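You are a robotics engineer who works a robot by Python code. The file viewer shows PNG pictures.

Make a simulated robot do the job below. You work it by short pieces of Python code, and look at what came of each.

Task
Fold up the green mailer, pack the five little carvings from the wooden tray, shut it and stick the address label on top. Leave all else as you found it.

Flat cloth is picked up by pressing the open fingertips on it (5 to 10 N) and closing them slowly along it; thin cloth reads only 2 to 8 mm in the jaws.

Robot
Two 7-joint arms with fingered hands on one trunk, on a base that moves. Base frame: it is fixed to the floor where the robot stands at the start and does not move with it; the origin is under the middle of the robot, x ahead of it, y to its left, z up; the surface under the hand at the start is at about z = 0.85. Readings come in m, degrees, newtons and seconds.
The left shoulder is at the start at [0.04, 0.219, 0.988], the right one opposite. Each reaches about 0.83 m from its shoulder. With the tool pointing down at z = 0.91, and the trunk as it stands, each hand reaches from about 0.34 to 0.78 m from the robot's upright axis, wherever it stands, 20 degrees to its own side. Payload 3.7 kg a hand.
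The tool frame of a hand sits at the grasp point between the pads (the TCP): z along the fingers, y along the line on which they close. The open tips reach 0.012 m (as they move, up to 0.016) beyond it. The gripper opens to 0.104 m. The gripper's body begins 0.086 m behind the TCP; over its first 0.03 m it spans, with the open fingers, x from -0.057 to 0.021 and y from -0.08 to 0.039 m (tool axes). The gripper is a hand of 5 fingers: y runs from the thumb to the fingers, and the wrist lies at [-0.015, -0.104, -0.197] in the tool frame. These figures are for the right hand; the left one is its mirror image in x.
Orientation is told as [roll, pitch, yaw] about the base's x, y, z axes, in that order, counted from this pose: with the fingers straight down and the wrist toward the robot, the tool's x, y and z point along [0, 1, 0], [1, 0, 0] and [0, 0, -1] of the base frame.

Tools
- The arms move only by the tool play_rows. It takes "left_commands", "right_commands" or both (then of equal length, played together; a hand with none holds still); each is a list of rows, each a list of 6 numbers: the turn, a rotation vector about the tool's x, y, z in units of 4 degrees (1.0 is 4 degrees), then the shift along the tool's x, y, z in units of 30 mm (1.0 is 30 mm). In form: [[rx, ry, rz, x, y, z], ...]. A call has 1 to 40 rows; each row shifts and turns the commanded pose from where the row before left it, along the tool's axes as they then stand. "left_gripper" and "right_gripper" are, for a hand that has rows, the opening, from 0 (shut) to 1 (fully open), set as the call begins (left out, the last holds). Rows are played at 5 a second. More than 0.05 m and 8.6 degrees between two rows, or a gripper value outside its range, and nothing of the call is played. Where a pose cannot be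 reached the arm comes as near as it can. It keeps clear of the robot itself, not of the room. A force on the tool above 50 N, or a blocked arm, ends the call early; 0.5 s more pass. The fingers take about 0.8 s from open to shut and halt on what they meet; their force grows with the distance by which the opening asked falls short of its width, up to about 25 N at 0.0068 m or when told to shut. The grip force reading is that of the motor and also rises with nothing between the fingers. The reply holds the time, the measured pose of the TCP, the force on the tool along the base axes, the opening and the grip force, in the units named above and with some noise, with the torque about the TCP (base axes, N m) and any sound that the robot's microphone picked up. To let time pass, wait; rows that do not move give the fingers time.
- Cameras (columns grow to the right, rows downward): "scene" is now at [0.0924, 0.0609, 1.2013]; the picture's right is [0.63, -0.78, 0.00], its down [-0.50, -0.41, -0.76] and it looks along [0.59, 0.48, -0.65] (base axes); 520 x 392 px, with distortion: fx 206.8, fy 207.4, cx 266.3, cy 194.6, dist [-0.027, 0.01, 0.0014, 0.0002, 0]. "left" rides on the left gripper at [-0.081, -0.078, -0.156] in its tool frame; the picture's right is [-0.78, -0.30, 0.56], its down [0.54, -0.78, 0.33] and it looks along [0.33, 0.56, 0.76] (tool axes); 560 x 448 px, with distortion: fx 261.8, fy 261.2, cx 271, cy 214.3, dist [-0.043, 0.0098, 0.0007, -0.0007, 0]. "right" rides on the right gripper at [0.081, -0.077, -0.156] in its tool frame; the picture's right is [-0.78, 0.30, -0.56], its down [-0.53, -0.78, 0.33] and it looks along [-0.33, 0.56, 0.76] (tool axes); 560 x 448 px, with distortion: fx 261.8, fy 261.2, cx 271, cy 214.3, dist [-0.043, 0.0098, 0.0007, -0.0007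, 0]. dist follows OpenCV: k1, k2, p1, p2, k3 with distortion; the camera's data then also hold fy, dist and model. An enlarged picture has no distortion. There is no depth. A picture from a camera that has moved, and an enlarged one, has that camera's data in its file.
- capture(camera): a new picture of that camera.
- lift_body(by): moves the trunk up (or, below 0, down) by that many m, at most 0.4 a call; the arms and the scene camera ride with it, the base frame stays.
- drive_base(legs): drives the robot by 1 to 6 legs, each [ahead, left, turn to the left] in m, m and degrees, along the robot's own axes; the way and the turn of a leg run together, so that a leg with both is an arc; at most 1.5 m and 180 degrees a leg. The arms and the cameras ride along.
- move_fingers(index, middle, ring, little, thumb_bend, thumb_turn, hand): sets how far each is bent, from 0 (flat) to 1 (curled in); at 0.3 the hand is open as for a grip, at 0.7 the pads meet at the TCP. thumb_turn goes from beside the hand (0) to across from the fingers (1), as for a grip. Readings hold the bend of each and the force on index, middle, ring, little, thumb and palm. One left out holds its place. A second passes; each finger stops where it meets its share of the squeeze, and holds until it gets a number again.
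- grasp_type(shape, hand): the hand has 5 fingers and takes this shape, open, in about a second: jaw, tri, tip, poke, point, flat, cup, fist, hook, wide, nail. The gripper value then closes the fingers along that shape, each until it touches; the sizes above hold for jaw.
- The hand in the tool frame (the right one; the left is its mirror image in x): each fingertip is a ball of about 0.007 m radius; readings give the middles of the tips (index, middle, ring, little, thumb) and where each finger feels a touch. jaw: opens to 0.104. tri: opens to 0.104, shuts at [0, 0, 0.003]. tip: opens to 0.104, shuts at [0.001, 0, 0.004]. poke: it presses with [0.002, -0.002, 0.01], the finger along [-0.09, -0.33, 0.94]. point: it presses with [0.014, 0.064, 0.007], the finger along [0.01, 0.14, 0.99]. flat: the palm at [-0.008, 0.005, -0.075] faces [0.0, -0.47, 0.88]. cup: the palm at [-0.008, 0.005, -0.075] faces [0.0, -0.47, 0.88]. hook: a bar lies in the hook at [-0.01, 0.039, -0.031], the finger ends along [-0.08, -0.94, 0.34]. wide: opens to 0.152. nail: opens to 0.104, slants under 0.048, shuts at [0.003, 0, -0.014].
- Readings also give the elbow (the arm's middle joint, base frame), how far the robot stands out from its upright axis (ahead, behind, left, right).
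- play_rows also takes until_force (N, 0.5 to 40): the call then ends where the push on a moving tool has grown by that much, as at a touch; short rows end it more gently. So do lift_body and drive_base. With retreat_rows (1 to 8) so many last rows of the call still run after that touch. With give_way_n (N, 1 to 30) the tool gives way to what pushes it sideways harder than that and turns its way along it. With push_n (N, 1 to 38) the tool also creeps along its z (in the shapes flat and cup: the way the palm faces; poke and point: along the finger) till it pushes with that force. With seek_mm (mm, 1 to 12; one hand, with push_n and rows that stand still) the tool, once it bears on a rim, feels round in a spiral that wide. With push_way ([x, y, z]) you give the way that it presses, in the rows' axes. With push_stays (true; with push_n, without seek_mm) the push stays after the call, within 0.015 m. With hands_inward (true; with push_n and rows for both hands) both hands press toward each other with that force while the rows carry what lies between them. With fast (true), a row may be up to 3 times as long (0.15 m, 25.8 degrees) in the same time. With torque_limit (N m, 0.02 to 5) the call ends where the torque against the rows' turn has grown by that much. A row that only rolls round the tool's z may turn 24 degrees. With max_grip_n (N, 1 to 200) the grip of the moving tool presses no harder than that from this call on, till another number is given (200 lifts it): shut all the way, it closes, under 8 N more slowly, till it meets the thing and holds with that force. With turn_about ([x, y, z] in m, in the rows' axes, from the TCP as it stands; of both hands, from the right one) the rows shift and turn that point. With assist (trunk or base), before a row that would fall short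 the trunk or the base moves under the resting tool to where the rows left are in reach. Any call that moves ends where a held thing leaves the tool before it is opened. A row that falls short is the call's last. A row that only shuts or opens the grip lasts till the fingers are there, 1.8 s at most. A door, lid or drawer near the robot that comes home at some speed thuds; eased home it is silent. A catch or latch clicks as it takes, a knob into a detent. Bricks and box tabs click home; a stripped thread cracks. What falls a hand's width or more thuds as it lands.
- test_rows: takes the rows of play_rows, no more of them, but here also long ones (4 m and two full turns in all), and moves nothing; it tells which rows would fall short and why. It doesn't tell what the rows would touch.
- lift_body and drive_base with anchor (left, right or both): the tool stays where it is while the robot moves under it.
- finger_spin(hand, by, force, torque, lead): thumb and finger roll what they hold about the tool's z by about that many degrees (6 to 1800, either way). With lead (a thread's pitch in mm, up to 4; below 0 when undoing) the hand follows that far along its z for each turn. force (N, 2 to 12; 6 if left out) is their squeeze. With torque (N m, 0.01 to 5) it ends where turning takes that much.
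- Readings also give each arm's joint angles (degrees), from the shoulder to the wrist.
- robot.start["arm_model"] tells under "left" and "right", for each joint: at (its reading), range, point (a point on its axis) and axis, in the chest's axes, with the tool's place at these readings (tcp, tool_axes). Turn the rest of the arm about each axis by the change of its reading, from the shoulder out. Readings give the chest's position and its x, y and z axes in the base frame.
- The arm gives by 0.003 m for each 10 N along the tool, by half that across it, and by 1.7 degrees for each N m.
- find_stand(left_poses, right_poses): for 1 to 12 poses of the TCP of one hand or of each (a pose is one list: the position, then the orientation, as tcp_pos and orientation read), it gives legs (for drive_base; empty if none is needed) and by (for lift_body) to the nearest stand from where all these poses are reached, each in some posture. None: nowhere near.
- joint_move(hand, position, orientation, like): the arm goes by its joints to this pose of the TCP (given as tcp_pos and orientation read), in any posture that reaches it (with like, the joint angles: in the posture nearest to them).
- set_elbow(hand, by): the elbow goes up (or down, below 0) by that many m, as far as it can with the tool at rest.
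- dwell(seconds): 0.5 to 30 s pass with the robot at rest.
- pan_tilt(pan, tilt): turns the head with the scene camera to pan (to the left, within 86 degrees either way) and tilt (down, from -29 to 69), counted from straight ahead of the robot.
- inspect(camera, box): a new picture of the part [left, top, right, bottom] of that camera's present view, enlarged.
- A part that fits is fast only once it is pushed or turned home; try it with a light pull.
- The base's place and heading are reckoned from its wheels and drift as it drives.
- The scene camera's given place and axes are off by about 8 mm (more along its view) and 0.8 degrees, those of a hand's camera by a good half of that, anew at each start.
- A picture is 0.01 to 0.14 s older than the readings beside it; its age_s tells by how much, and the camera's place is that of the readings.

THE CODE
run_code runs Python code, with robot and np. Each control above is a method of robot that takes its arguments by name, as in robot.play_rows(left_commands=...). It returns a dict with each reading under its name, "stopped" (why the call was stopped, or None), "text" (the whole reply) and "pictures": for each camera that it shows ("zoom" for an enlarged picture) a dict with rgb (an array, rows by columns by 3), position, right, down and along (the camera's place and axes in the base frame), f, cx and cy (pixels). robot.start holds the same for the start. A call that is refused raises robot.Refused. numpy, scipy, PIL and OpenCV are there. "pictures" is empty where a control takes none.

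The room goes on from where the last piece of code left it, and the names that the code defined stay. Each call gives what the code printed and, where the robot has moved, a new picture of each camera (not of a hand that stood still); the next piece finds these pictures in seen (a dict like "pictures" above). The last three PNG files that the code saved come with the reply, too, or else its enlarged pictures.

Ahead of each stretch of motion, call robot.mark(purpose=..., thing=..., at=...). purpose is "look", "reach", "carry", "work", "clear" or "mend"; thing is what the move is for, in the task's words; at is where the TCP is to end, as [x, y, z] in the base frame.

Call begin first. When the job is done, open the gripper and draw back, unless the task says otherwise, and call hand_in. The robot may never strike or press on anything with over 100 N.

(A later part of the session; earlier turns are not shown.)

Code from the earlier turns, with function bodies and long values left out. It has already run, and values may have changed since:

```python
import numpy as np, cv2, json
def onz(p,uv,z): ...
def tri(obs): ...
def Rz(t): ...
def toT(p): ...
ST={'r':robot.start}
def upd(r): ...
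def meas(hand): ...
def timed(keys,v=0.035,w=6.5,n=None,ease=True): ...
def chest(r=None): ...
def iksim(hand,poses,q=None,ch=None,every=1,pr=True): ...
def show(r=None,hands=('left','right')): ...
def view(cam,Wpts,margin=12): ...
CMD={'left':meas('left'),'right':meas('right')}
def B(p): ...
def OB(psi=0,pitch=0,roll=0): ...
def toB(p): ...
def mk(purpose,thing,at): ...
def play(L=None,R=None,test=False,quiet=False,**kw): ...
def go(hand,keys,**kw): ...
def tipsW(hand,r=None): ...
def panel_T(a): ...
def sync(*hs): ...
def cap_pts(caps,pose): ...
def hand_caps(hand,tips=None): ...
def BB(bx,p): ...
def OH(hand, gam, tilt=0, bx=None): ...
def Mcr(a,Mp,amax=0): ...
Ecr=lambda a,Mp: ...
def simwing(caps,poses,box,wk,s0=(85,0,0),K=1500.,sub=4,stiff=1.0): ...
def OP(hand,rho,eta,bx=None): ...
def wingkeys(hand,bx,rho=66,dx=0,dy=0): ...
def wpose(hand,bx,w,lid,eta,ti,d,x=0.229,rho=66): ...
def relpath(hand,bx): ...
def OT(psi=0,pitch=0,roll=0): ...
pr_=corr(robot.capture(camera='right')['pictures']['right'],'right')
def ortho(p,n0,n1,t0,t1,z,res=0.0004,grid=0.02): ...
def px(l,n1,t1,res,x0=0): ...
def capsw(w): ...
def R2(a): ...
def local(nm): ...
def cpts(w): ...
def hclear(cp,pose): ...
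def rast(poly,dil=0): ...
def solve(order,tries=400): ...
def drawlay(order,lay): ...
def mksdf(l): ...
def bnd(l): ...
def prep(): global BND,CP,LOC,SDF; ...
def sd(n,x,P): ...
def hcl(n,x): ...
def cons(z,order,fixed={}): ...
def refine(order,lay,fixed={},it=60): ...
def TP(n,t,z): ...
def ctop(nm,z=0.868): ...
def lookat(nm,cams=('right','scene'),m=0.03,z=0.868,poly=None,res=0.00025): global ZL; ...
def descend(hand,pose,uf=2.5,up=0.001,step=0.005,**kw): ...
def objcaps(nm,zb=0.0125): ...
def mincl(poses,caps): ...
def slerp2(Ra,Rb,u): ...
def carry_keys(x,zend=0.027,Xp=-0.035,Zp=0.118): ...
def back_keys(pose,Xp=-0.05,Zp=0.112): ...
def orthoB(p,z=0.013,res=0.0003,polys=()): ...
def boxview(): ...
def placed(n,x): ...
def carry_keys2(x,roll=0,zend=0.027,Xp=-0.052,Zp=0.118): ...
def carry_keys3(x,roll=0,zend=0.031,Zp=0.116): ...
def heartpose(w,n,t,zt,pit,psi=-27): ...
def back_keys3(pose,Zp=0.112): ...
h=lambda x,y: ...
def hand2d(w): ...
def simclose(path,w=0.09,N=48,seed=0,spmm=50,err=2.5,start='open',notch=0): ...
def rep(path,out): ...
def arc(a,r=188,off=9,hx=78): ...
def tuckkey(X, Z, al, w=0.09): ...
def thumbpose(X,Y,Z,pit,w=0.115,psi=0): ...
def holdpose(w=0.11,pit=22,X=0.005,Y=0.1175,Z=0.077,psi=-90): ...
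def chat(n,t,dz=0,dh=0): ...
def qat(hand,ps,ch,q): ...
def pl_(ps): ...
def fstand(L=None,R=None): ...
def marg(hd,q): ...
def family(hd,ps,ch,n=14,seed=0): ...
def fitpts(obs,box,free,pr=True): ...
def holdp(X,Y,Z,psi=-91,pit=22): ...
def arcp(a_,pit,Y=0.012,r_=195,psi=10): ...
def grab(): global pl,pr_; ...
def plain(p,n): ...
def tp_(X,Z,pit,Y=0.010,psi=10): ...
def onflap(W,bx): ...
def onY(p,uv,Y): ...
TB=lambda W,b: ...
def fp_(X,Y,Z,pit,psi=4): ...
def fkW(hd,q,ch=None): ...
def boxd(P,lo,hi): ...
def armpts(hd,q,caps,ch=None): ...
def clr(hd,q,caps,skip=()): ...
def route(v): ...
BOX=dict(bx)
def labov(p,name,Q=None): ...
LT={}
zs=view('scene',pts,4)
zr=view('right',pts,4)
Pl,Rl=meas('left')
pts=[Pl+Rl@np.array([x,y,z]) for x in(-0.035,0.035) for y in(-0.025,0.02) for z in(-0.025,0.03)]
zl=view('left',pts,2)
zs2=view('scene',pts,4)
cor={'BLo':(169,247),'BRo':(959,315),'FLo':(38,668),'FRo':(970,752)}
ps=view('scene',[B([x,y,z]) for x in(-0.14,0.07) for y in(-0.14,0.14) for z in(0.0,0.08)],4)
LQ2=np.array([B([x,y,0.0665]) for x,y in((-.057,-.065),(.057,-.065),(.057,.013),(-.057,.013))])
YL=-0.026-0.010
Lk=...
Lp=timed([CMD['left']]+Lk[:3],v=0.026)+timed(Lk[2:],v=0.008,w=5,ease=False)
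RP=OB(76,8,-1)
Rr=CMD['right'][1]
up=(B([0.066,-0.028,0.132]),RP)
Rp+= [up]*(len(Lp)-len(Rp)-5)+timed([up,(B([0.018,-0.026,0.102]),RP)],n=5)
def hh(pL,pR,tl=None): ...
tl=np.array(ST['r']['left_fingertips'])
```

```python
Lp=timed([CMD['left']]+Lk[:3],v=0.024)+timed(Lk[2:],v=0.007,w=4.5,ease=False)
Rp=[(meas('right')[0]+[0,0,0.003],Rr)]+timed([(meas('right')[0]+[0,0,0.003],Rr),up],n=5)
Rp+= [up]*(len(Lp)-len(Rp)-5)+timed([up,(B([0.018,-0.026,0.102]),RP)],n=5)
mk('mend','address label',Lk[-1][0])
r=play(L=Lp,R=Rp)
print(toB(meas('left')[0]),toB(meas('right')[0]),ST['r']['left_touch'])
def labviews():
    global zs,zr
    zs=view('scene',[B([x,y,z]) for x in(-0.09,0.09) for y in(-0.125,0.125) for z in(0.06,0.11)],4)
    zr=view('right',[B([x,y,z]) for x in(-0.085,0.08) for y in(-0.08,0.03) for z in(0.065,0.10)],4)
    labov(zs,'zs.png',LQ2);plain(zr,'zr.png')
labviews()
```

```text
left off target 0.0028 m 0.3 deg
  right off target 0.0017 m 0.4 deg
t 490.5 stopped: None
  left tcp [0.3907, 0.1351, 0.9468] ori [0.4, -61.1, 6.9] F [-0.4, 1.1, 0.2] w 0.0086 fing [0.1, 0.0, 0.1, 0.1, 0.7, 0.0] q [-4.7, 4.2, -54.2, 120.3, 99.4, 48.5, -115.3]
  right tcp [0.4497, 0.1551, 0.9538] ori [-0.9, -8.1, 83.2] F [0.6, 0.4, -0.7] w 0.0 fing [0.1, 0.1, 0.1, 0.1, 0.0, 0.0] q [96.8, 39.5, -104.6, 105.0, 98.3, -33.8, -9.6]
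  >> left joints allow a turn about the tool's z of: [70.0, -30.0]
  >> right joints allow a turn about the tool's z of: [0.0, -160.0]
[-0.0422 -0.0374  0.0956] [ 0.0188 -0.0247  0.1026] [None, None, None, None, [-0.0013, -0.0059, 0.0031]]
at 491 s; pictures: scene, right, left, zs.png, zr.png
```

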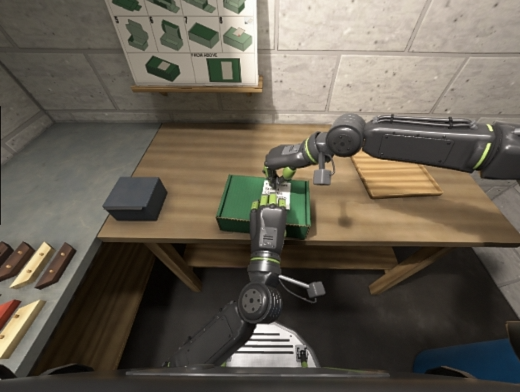

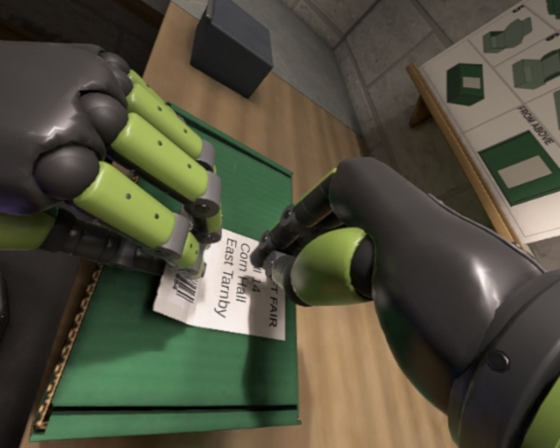

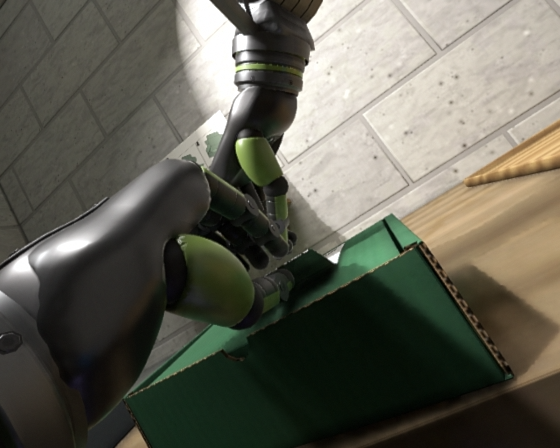

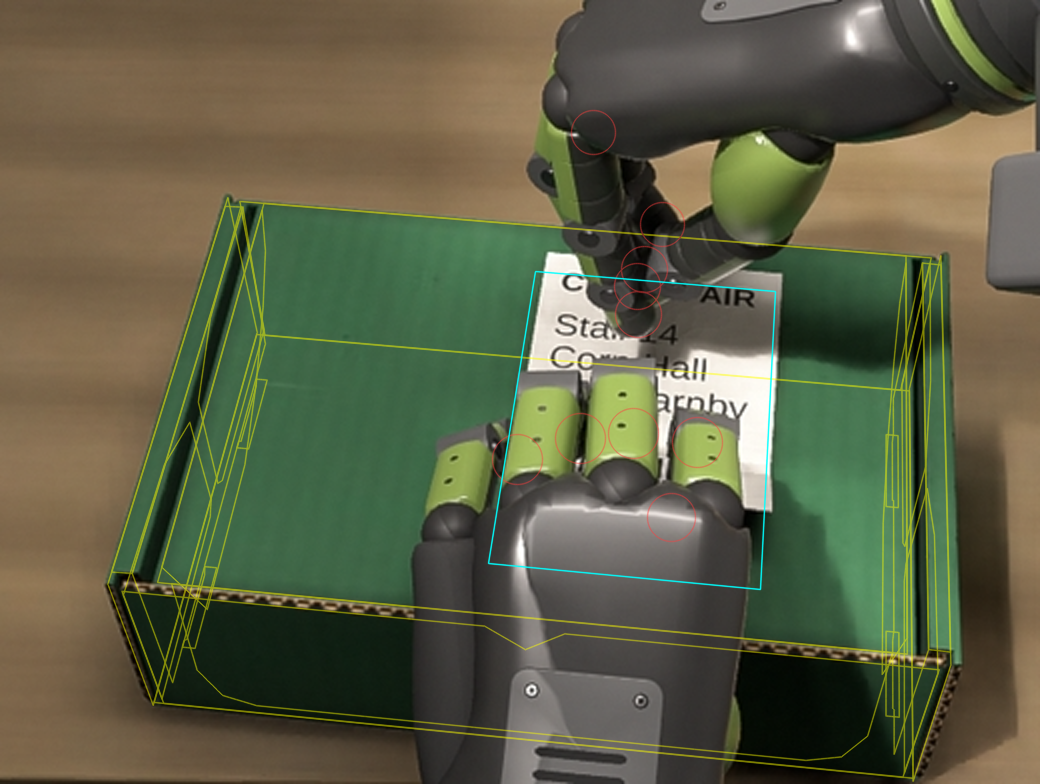

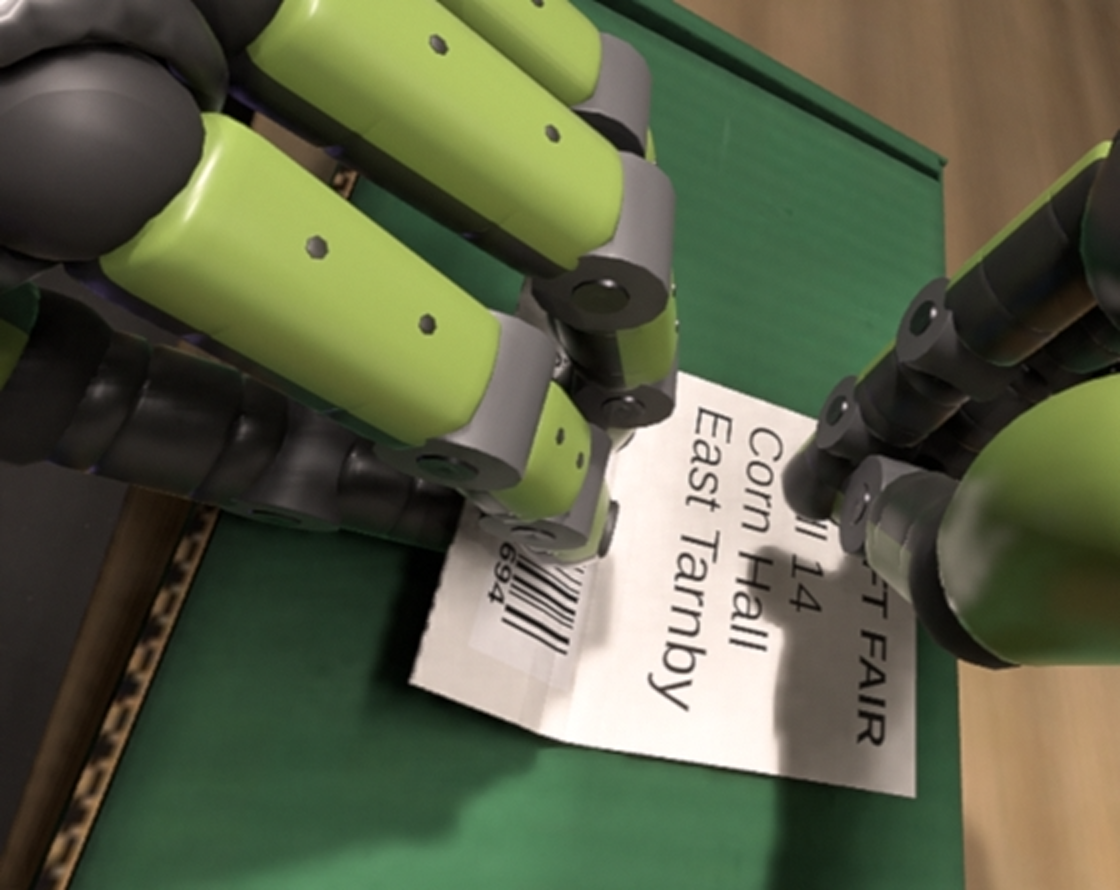

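```python
for k,o in {'FR':[(zs,(782,273)),(zr,(915,797))],'NR':[(zs,(772,511)),(zr,(410,683))]}.items():
    X,res=tri([(p,h(*uv)) for p,uv in o]);print(k,np.round(toB(X),4),res)
zl_=BOX['C'][2]+0.0665
print('FL',toB(onz(zs,h(547,253),zl_)[0]),'FR',toB(onz(zs,h(782,273),zl_)[0]),toB(onz(zr,h(915,797),zl_)[0]),'hinge',toB(onz(zr,h(552,741),zl_)[0]))
print('lid back edge',toB(onz(zs,h(850,250),zl_)[0]),toB(onz(zr,h(960,780),zl_)[0]),'front',toB(onz(zr,h(95,830),zl_)[0]))
```

```text
FR [ 0.0687 -0.0674  0.0608] [0.0011 0.0011]
NR [-0.0463 -0.0669  0.0887] [0.0013 0.0013]
FL [0.0651 0.01   0.0665] FR [ 0.0649 -0.0669  0.0665] [ 0.0625 -0.0688  0.0665] hinge [-0.017  -0.0685  0.0665]
lid back edge [ 0.0776 -0.0887  0.0665] [ 0.0753 -0.0642  0.0665] front [-0.075  -0.0869  0.0665]
at 491 s; pictures: none, as the robot has not moved
```

```python
mk('work','address label',B([0.020,-0.028,0.080]))
r=play(R=go('right',[(B([0.0195,-0.029,0.0845]),RP)],n=2,ease=False))
dn=(CMD['right'][1].T@np.array([0,0,-1.])).tolist()
r=upd(robot.play_rows(right_commands=[[0]*6]*7,push_n=11,push_way=dn,push_stays=True));show(r);print(np.round(toB(tipsW('right')),4),ST['r']['right_ft_torque'],ST['r']['left_touch'])
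labviews()
```

```text
right off target 0.0021 m 0.4 deg
t 491.4 stopped: None
  right tcp [0.449, 0.1518, 0.9356] ori [-0.9, -8.1, 83.2] F [-0.2, 0.8, 0.5] w 0.0 fing [0.0, 0.0, 0.1, 0.1, 0.0, 0.1] q [94.8, 39.8, -105.4, 105.0, 96.5, -32.3, -9.9]
  >> right joints allow a turn about the tool's z of: [0.0, -160.0]
t 493.0 stopped: None
  left tcp [0.3905, 0.1348, 0.9469] ori [0.3, -61.3, 6.9] F [1.7, -0.4, -1.1] w 0.0104 fing [0.0, 0.0, 0.1, 0.1, 0.2, 0.0] q [-4.6, 4.2, -54.2, 120.2, 99.4, 48.5, -115.2]
  right tcp [0.4498, 0.1521, 0.932] ori [-1.3, -8.6, 83.3] F [0.7, -0.9, 12.1] w 0.0 fing [0.0, 0.1, 0.0, 0.0, 0.0, 0.0] q [93.8, 39.7, -105.4, 104.7, 95.5, -31.3, -10.0]
  >> right joints allow a turn about the tool's z of: [0.0, -160.0]
[[ 0.0128 -0.0261  0.078 ]
 [ 0.03   -0.0266  0.0791]
 [ 0.0462 -0.0306  0.0822]
 [ 0.0673 -0.0071  0.0986]
 [ 0.0214 -0.025   0.0807]] [0.01, -0.01, 0.0] [None, None, None, None, [-0.0014, -0.0079, 0.0029]]
at 493 s; pictures: scene, right, zs.png, zr.png
```

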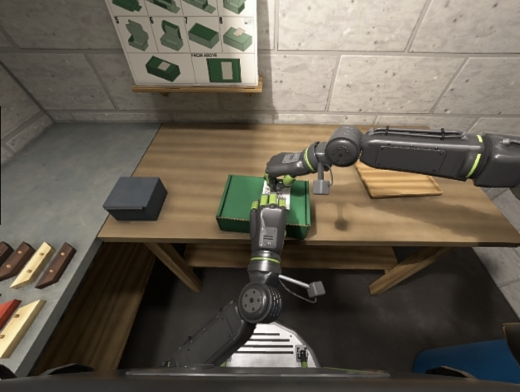

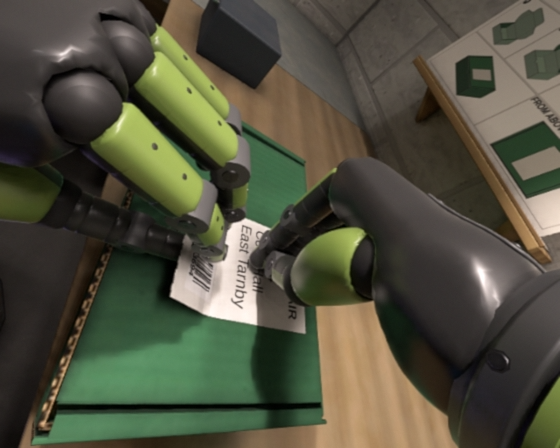

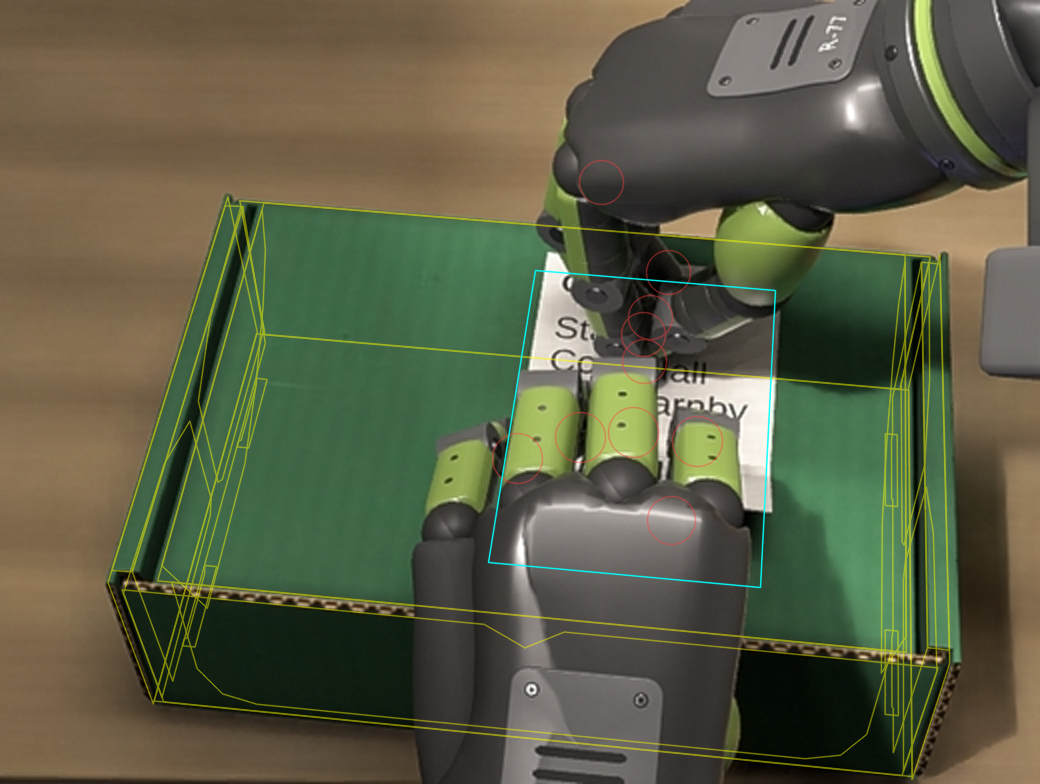

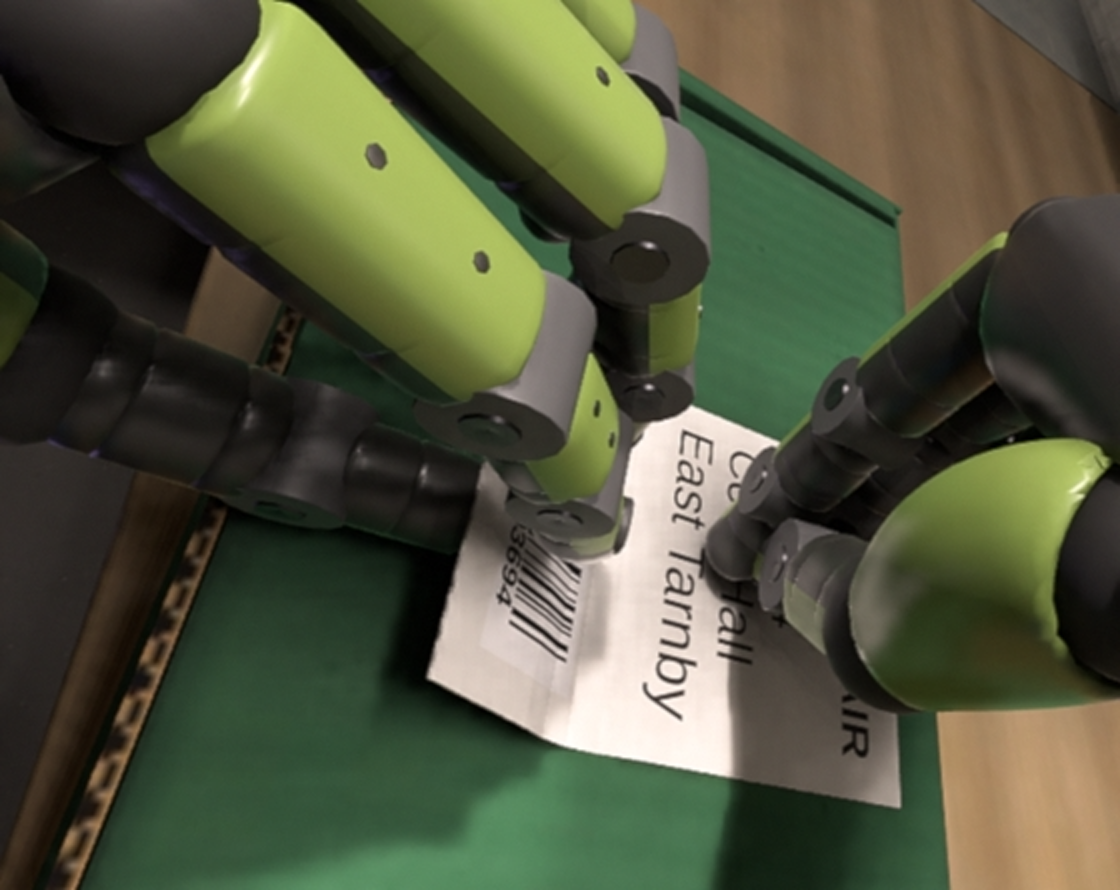

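```python
mk('clear','address label',CMD['left'][0])
r=upd(robot.play_rows(left_commands=[[0]*6]*3,left_gripper=0.17));show(r)
print(ST['r']['left_touch'],ST['r']['left_fingertips'],np.round(toB(tipsW('left')),4),ST['r']['left_ft_torque'])
labviews()
Pl,Rl=meas('left')
zl=view('left',[Pl+Rl@np.array([x,y,z]) for x in(-0.035,0.035) for y in(-0.035,0.02) for z in(-0.025,0.04)],2);plain(zl,'zl.png')
```

```text
t 494.2 stopped: None
  left tcp [0.3893, 0.1334, 0.9512] ori [0.0, -61.3, 7.1] F [1.3, -0.1, 6.5] w 0.0282 fing [0.0, 0.0, 0.0, 0.0, 6.9, 0.1] q [-4.6, 3.9, -54.2, 120.6, 99.8, 48.5, -115.8]
  right tcp [0.4497, 0.1521, 0.9319] ori [-1.3, -8.6, 83.3] F [-1.5, 0.5, 10.3] w 0.0 fing [0.0, 0.1, 0.0, 0.0, 0.0, 0.1] q [93.7, 39.7, -105.4, 104.6, 95.6, -31.3, -10.1]
  >> left joints allow a turn about the tool's z of: [70.0, -30.0]
[None, None, None, None, [0.0009, -0.0435, -0.014]] [[-0.0067, 0.0201, 0.0034], [0.0112, 0.0194, 0.0045], [0.028, 0.02, -0.0002], [0.0417, 0.0223, -0.0117], [-0.0002, -0.0259, 0.0033]] [[-0.0311 -0.0456  0.116 ]
 [-0.0305 -0.0277  0.1149]
 [-0.0344 -0.0109  0.1176]
 [-0.0435  0.0027  0.1252]
 [-0.0533 -0.0392  0.0757]] [-0.02, 0.14, 0.03]
at 494 s; pictures: scene, left, zs.png, zr.png, zl.png
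```

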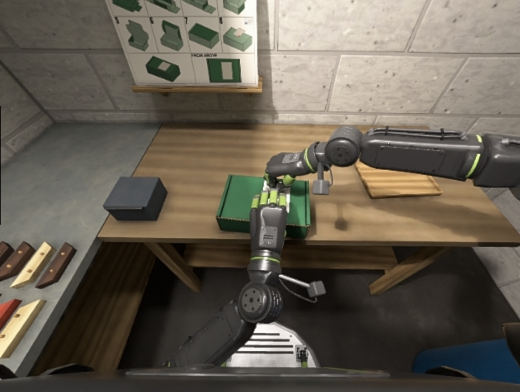

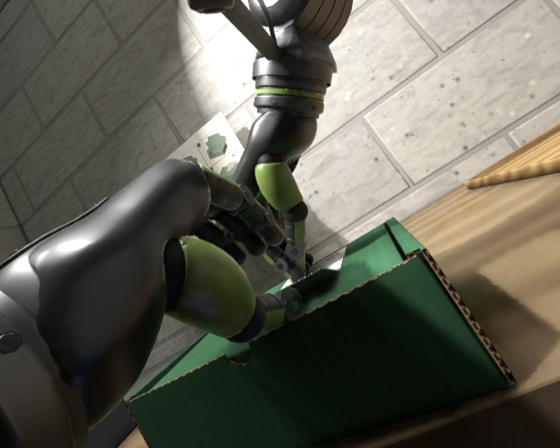

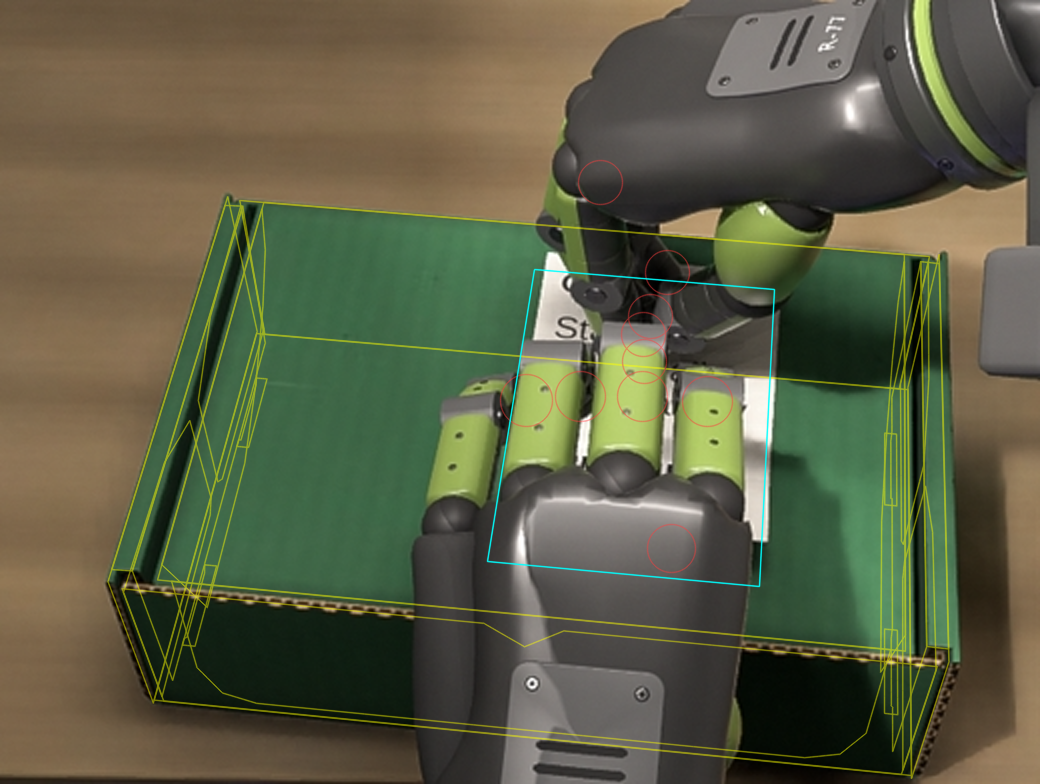

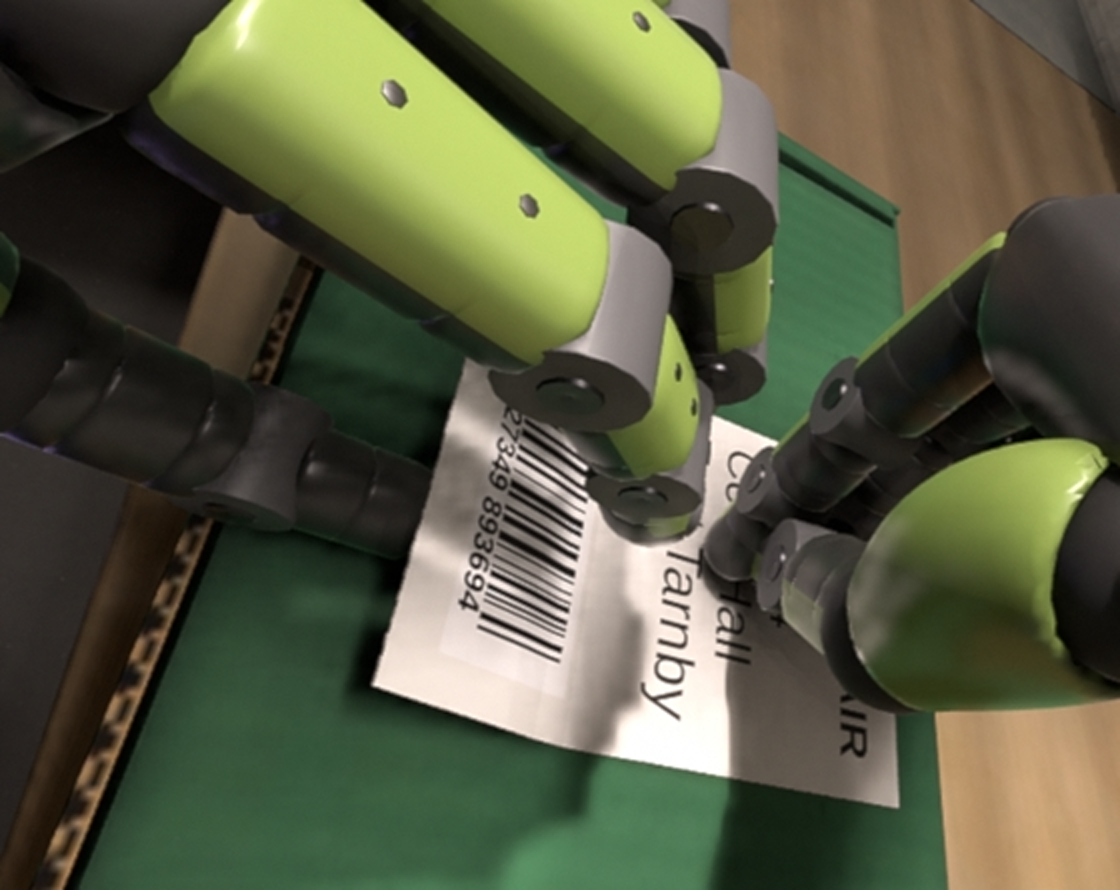

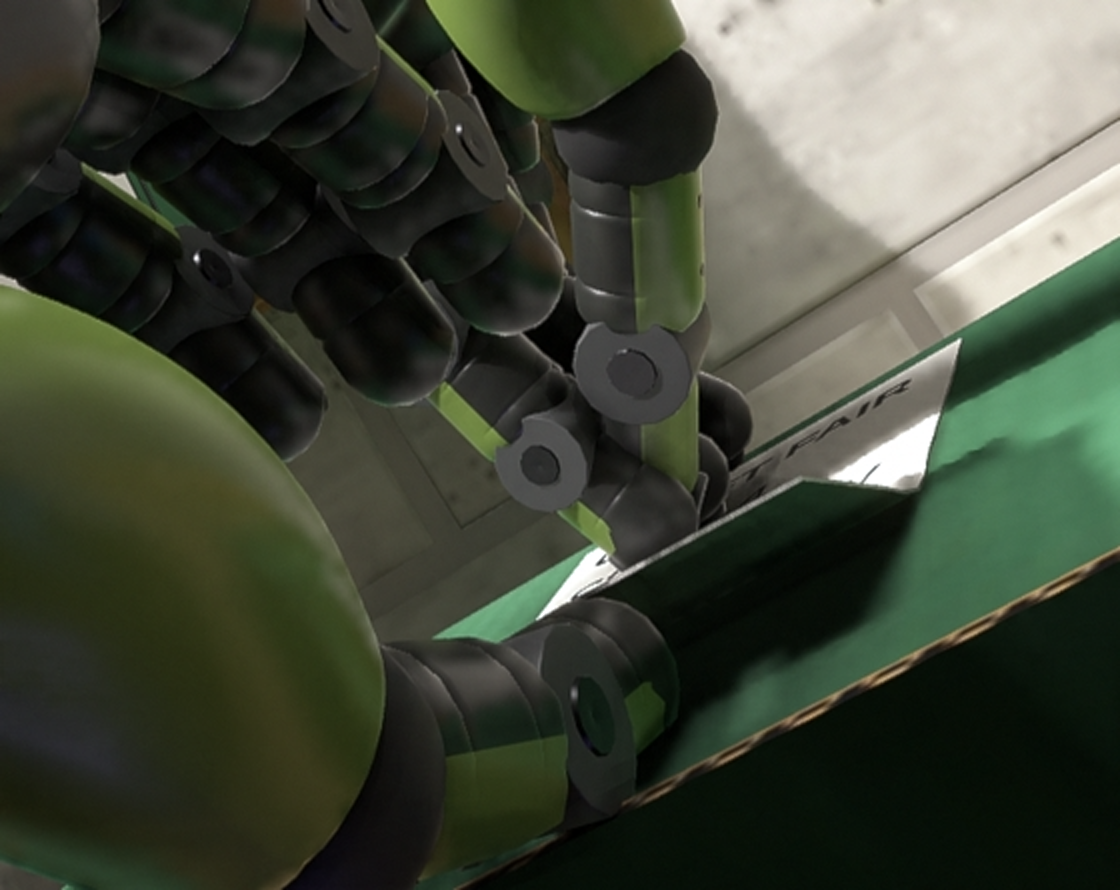

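```python
sync('left');P0,R0_=CMD['left'];print(toB(P0),toB(meas('left')[0]))
ex=Rz(BOX['th'])[:,0];ez=np.array([0,0,1.])
Pm=meas('left')[0]
a1=(Pm+0.003*ez-0.001*ex,R0_);a2=(Pm+0.005*ez-0.019*ex,R0_)
mk('clear','address label',a2[0])
r=play(L=go('left',[a1],n=2,ease=False));print(ST['r']['left_touch'])
r=play(L=go('left',[a2],n=4,ease=False),until_force=3);show(r,['right']);print(ST['r']['left_touch'],np.round(toB(tipsW('left')),4))
labviews()
Pl,Rl=meas('left')
zl=view('left',[B([x,y,z]) for x in(-0.08,0.06) for y in(-0.08,0.0) for z in(0.06,0.1)],2);plain(zl,'zl.png')
```

```text
[-0.042  -0.0359  0.0975] [-0.0437 -0.039   0.1   ]
  left off target 0.0010 m 0.2 deg
t 495.8 stopped: None
  left tcp [0.3874, 0.1336, 0.9541] ori [0.4, -61.2, 6.8] F [-0.7, 0.8, -0.7] w 0.0266 fing [0.0, 0.1, 0.0, 0.0, 0.0, 0.0] q [-4.8, 3.6, -54.6, 121.3, 100.0, 48.8, -117.1]
  >> left joints allow a turn about the tool's z of: [60.0, -20.0]
Traceback (most recent call last):
  File "code299", line 6, in <module>
    r=play(L=go('left',[a1],n=2,ease=False));print(ST['r']['left_touch'])
                                                   ~~~~~~~^^^^^^^^^^^^^^
KeyError: 'left_touch'
at 496 s; pictures: scene, left
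```

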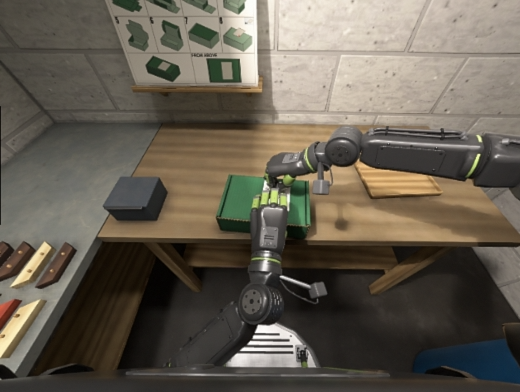

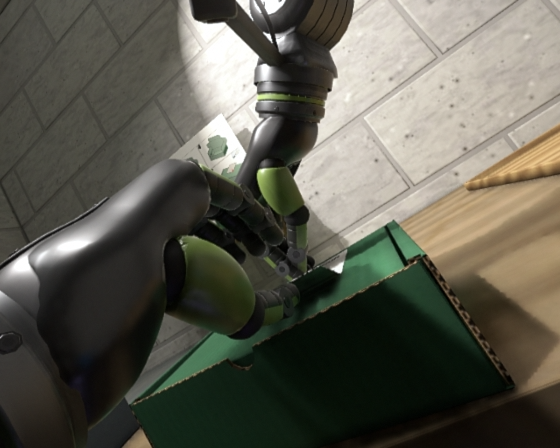

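```python
wait=(B([-0.108,-0.028,0.080]),OB(0,64))
Lp2=timed([a2,(B([-0.088,-0.036,0.102]),R0_),wait],v=0.014)
mincl(Lp2,hand_caps('left'));iksim('left',Lp2,every=2)
print(hh(wait,(B([-0.04,-0.03,0.08]),RP)),hh(wait,(B([-0.04,0.0,0.08]),RP)),hh(wait,(B([-0.04,-0.055,0.08]),RP)))
mk('clear','address label',wait[0])
r=play(L=go('left',[a2],n=4,ease=False),until_force=3);show(r,['right'])
labviews()
zl=view('left',[B([x,y,z]) for x in(-0.08,0.06) for y in(-0.08,0.0) for z in(0.06,0.1)],2);plain(zl,'zl.png')
```

```text
0:4(F/thumb3) 1:6(F/thumb3) 2:13 3:20 4:25 5:24
0 [  -7.    6.  -58.  124.   97.   51. -116.] err 0.000 elbow [-0.06  0.31  0.85]
2 [  -9.    9.  -61.  126.   94.   54. -113.] err 0.000 elbow [-0.07  0.32  0.86]
4 [ -11.   12.  -62.  124.   87.   54. -105.] err 0.000 elbow [-0.08  0.34  0.86]
5 [ -11.   13.  -62.  123.   84.   54. -102.] err 0.000 elbow [-0.09  0.34  0.86]
(np.float64(0.0342), 'index3', 'thumbIP') (np.float64(0.0287), 'middle2', 'thenar') (np.float64(0.0382), 'index3', 'index2')
  left off target 0.0014 m 0.2 deg
t 497.0 stopped: None
  left tcp [0.3718, 0.1316, 0.9561] ori [0.3, -61.2, 6.9] F [0.0, 0.9, -0.3] w 0.0259 fing [0.1, 0.0, 0.0, 0.0, 0.0, 0.0] q [-6.9, 4.4, -56.2, 123.1, 97.9, 49.6, -116.9]
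  >> left joints allow a turn about the tool's z of: [70.0, -20.0]
t 497.0 stopped: None
  right tcp [0.4498, 0.1522, 0.9319] ori [-1.3, -8.6, 83.3] F [-0.9, -0.2, 10.8] w 0.0 fing [0.0, 0.0, 0.1, 0.0, 0.0, 0.1] q [93.7, 39.7, -105.4, 104.5, 95.6, -31.4, -10.2]
  >> left joints allow a turn about the tool's z of: [70.0, -20.0]
at 497 s; pictures: scene, left, zs.png, zr.png, zl.png
```

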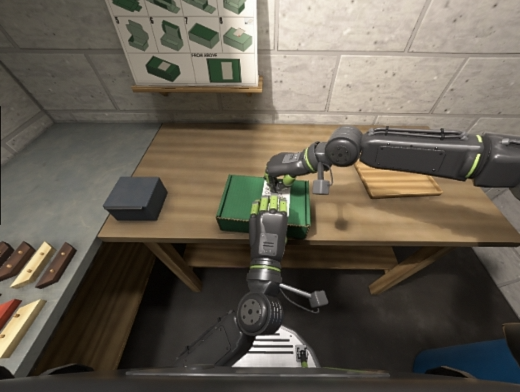

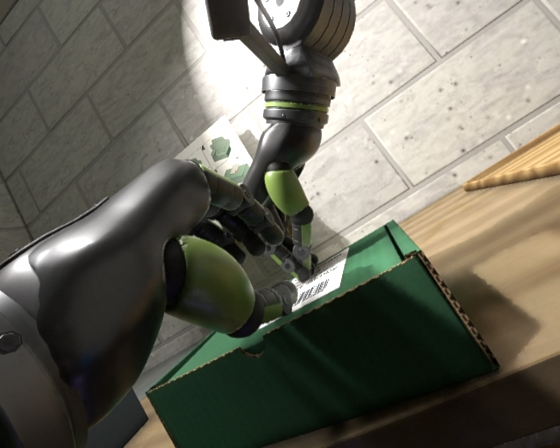

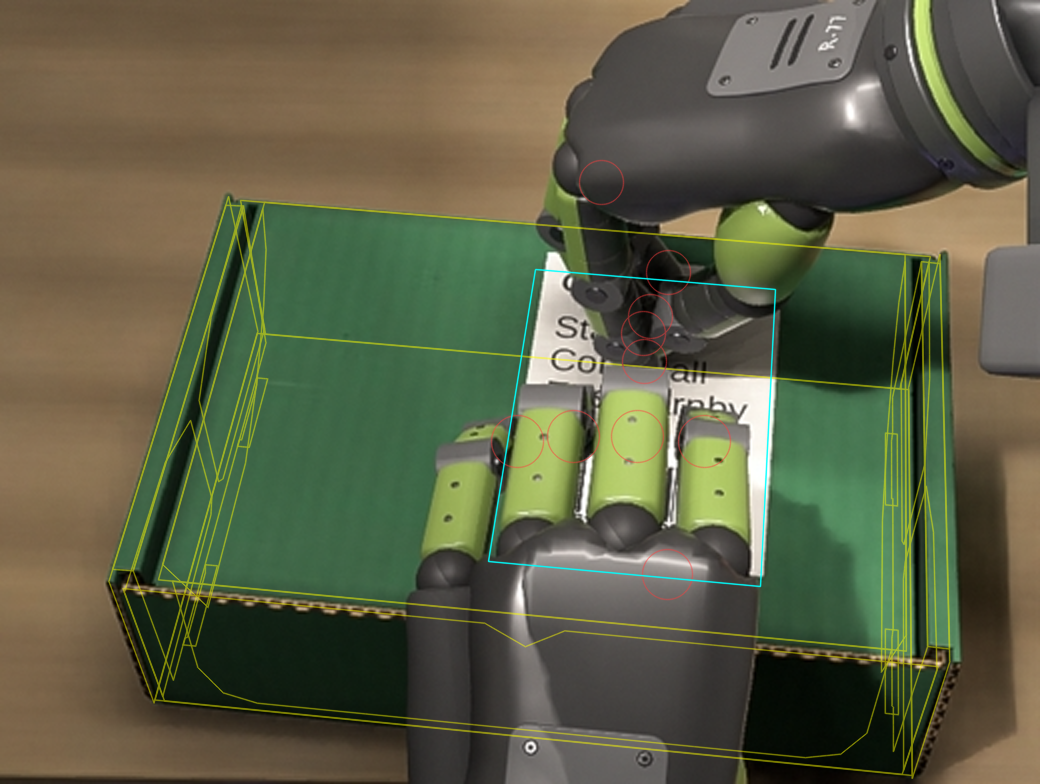

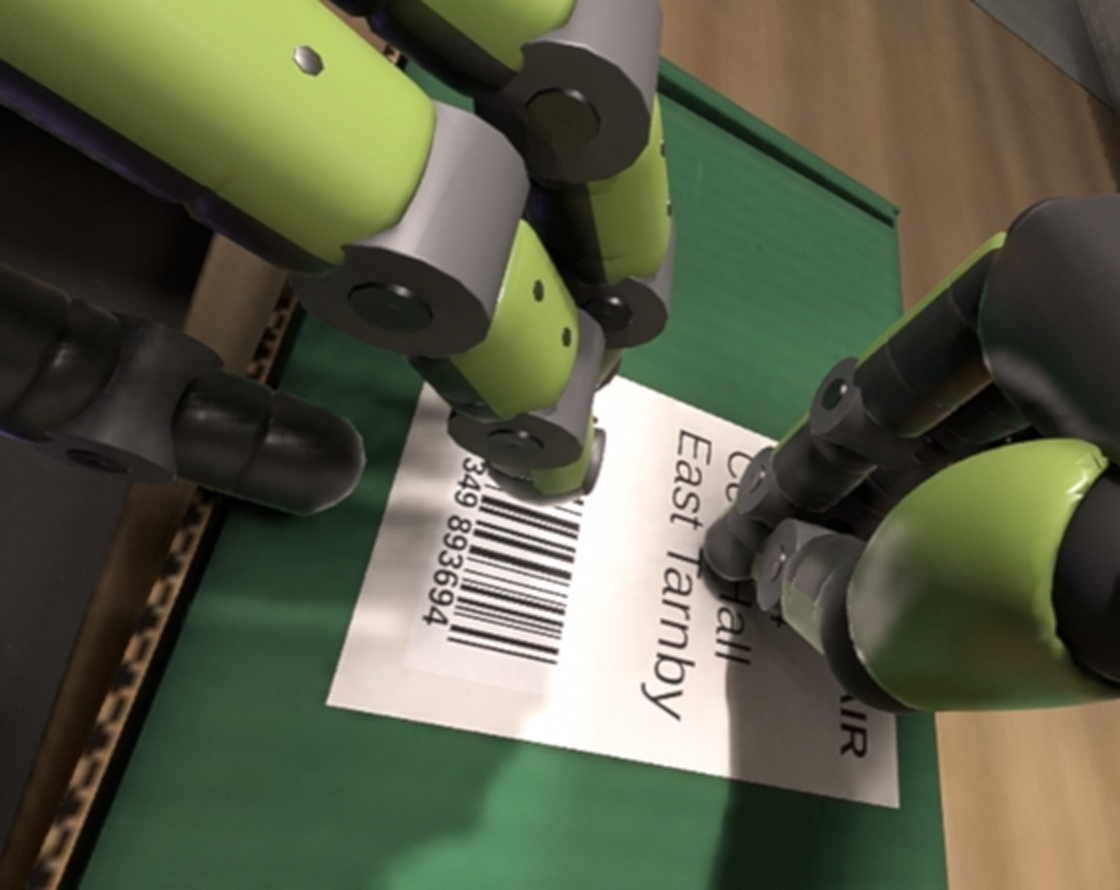

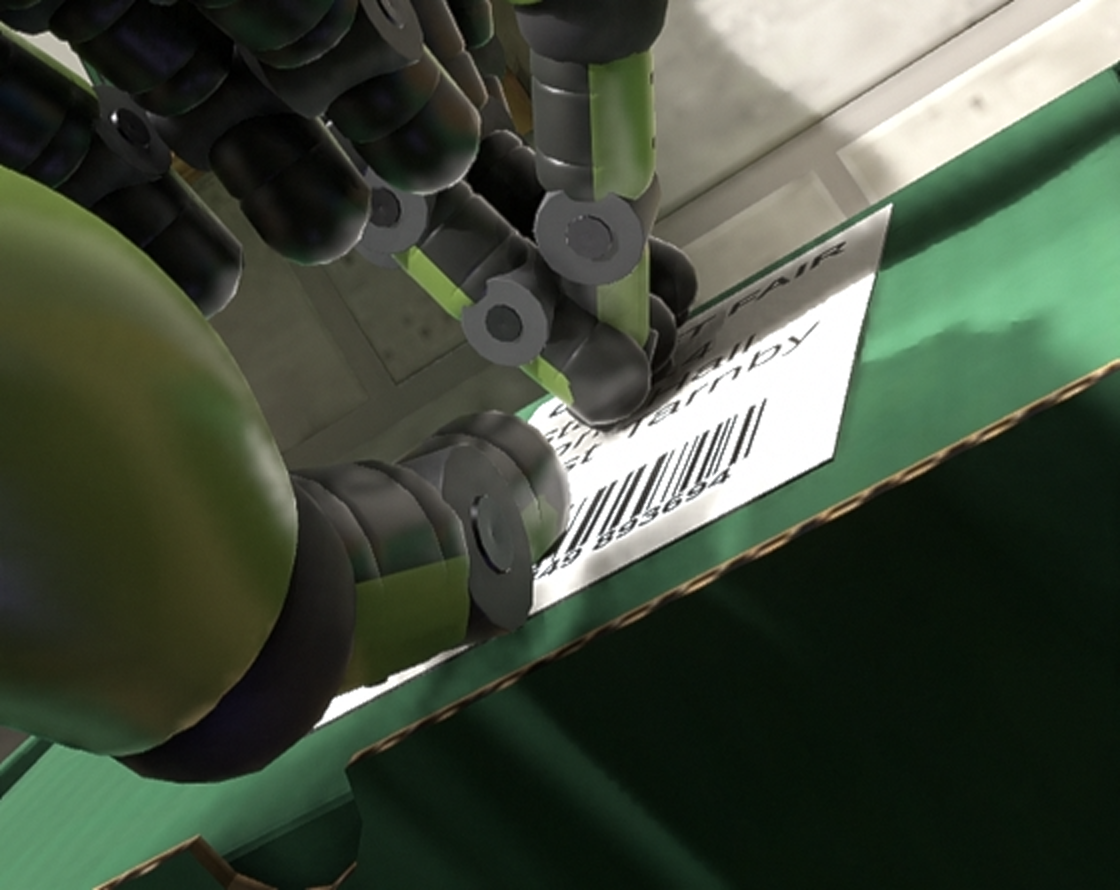

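```python
sync('right')
RL=OB(0,62)
p_pre=(B([-0.088,-0.034,0.080]),RL);p_end=(B([-0.036,-0.032,0.078]),RL)
restL=(B([-0.150,0.06,0.165]),OB(4,68))
Lp=timed([CMD['left'],(B([-0.088,-0.038,0.103]),RL),(B([-0.094,-0.035,0.088]),RL),p_pre],n=6)+timed([p_pre,p_end],n=6,ease=False)
Pm,Rm=meas('right')
hovR=(B([0.026,-0.024,0.112]),RP)
Rp=timed([CMD['right'],(Pm+0.003*ez,CMD['right'][1])],n=2,ease=False)+timed([(Pm+0.003*ez,CMD['right'][1]),hovR],n=3,ease=False)
mincl(Lp[:7],hand_caps('left'));print(hh(p_end,hovR),toB(CMD['right'][0]))
play(L=Lp,R=Rp,test=True)
print([ (round(min(clr('left',qat('left',p,chest(),ST['r']['left_joint angles'])[0],hand_caps('left'),skip=('box',)).values()),3)) for p in (p_pre,p_end,restL)])
```

```text
0:6(F/thumb3) 1:6(F/thumb3) 2:11(F/thumb3) 3:12(F/thumb3) 4:10(F/thumb3) 5:7(F/thumb3) 6:-2(F/thumb3)
(np.float64(0.0302), 'middle3', 'index3') [ 0.0183 -0.0275  0.0727]
TEST 12 rows: every row is in reach
left fingertips at the last pose, as now bent (base frame): [[0.41, 0.137, 0.945], [0.408, 0.154, 0.945], [0.402, 0.169, 0.947], [0.391, 0.183, 0.955], [0.389, 0.14, 0.909]]
right fingertips at the last pose, as now bent (base frame): [[0.451, 0.158, 0.96], [0.468, 0.159, 0.961], [0.484, 0.158, 0.964], [0.503, 0.184, 0.98], [0.459, 0.16, 0.964]]
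[0.052, 0.05, 0.077]
at 497 s; pictures: scene
```

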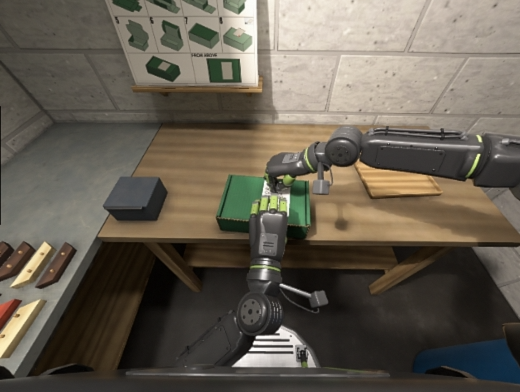

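```python
mk('mend','green mailer',p_end[0])
r=play(L=Lp,R=Rp);print(ST['r'].get('left_touch'))
zs=view('scene',[B([x,y,z]) for x in(-0.07,0.14) for y in(-0.135,0.135) for z in(0.0,0.09)],4)
grab();labov(zs,'zs.png',LQ2);plain(pr_,'r.png')
```

```text
left off target 0.0024 m 0.5 deg
  right off target 0.0016 m 0.7 deg
t 500.5 stopped: None
  left tcp [0.3979, 0.1398, 0.9283] ori [0.4, -61.6, 6.7] F [0.0, 0.2, -0.1] w 0.0259 fing [0.1, 0.0, 0.0, 0.1, 0.1, 0.0] q [-3.6, 6.1, -54.0, 116.9, 96.7, 48.4, -109.1]
  right tcp [0.4556, 0.1568, 0.9643] ori [-0.5, -7.5, 82.8] F [0.3, -0.3, -0.4] w 0.0 fing [0.1, 0.1, 0.0, 0.0, 0.1, 0.0] q [96.6, 39.0, -102.4, 103.4, 99.6, -36.7, -10.0]
  >> left joints allow a turn about the tool's z of: [70.0, -30.0]
  >> right joints allow a turn about the tool's z of: [10.0, -160.0]
None
at 501 s; pictures: scene, right, left, zs.png, r.png
```

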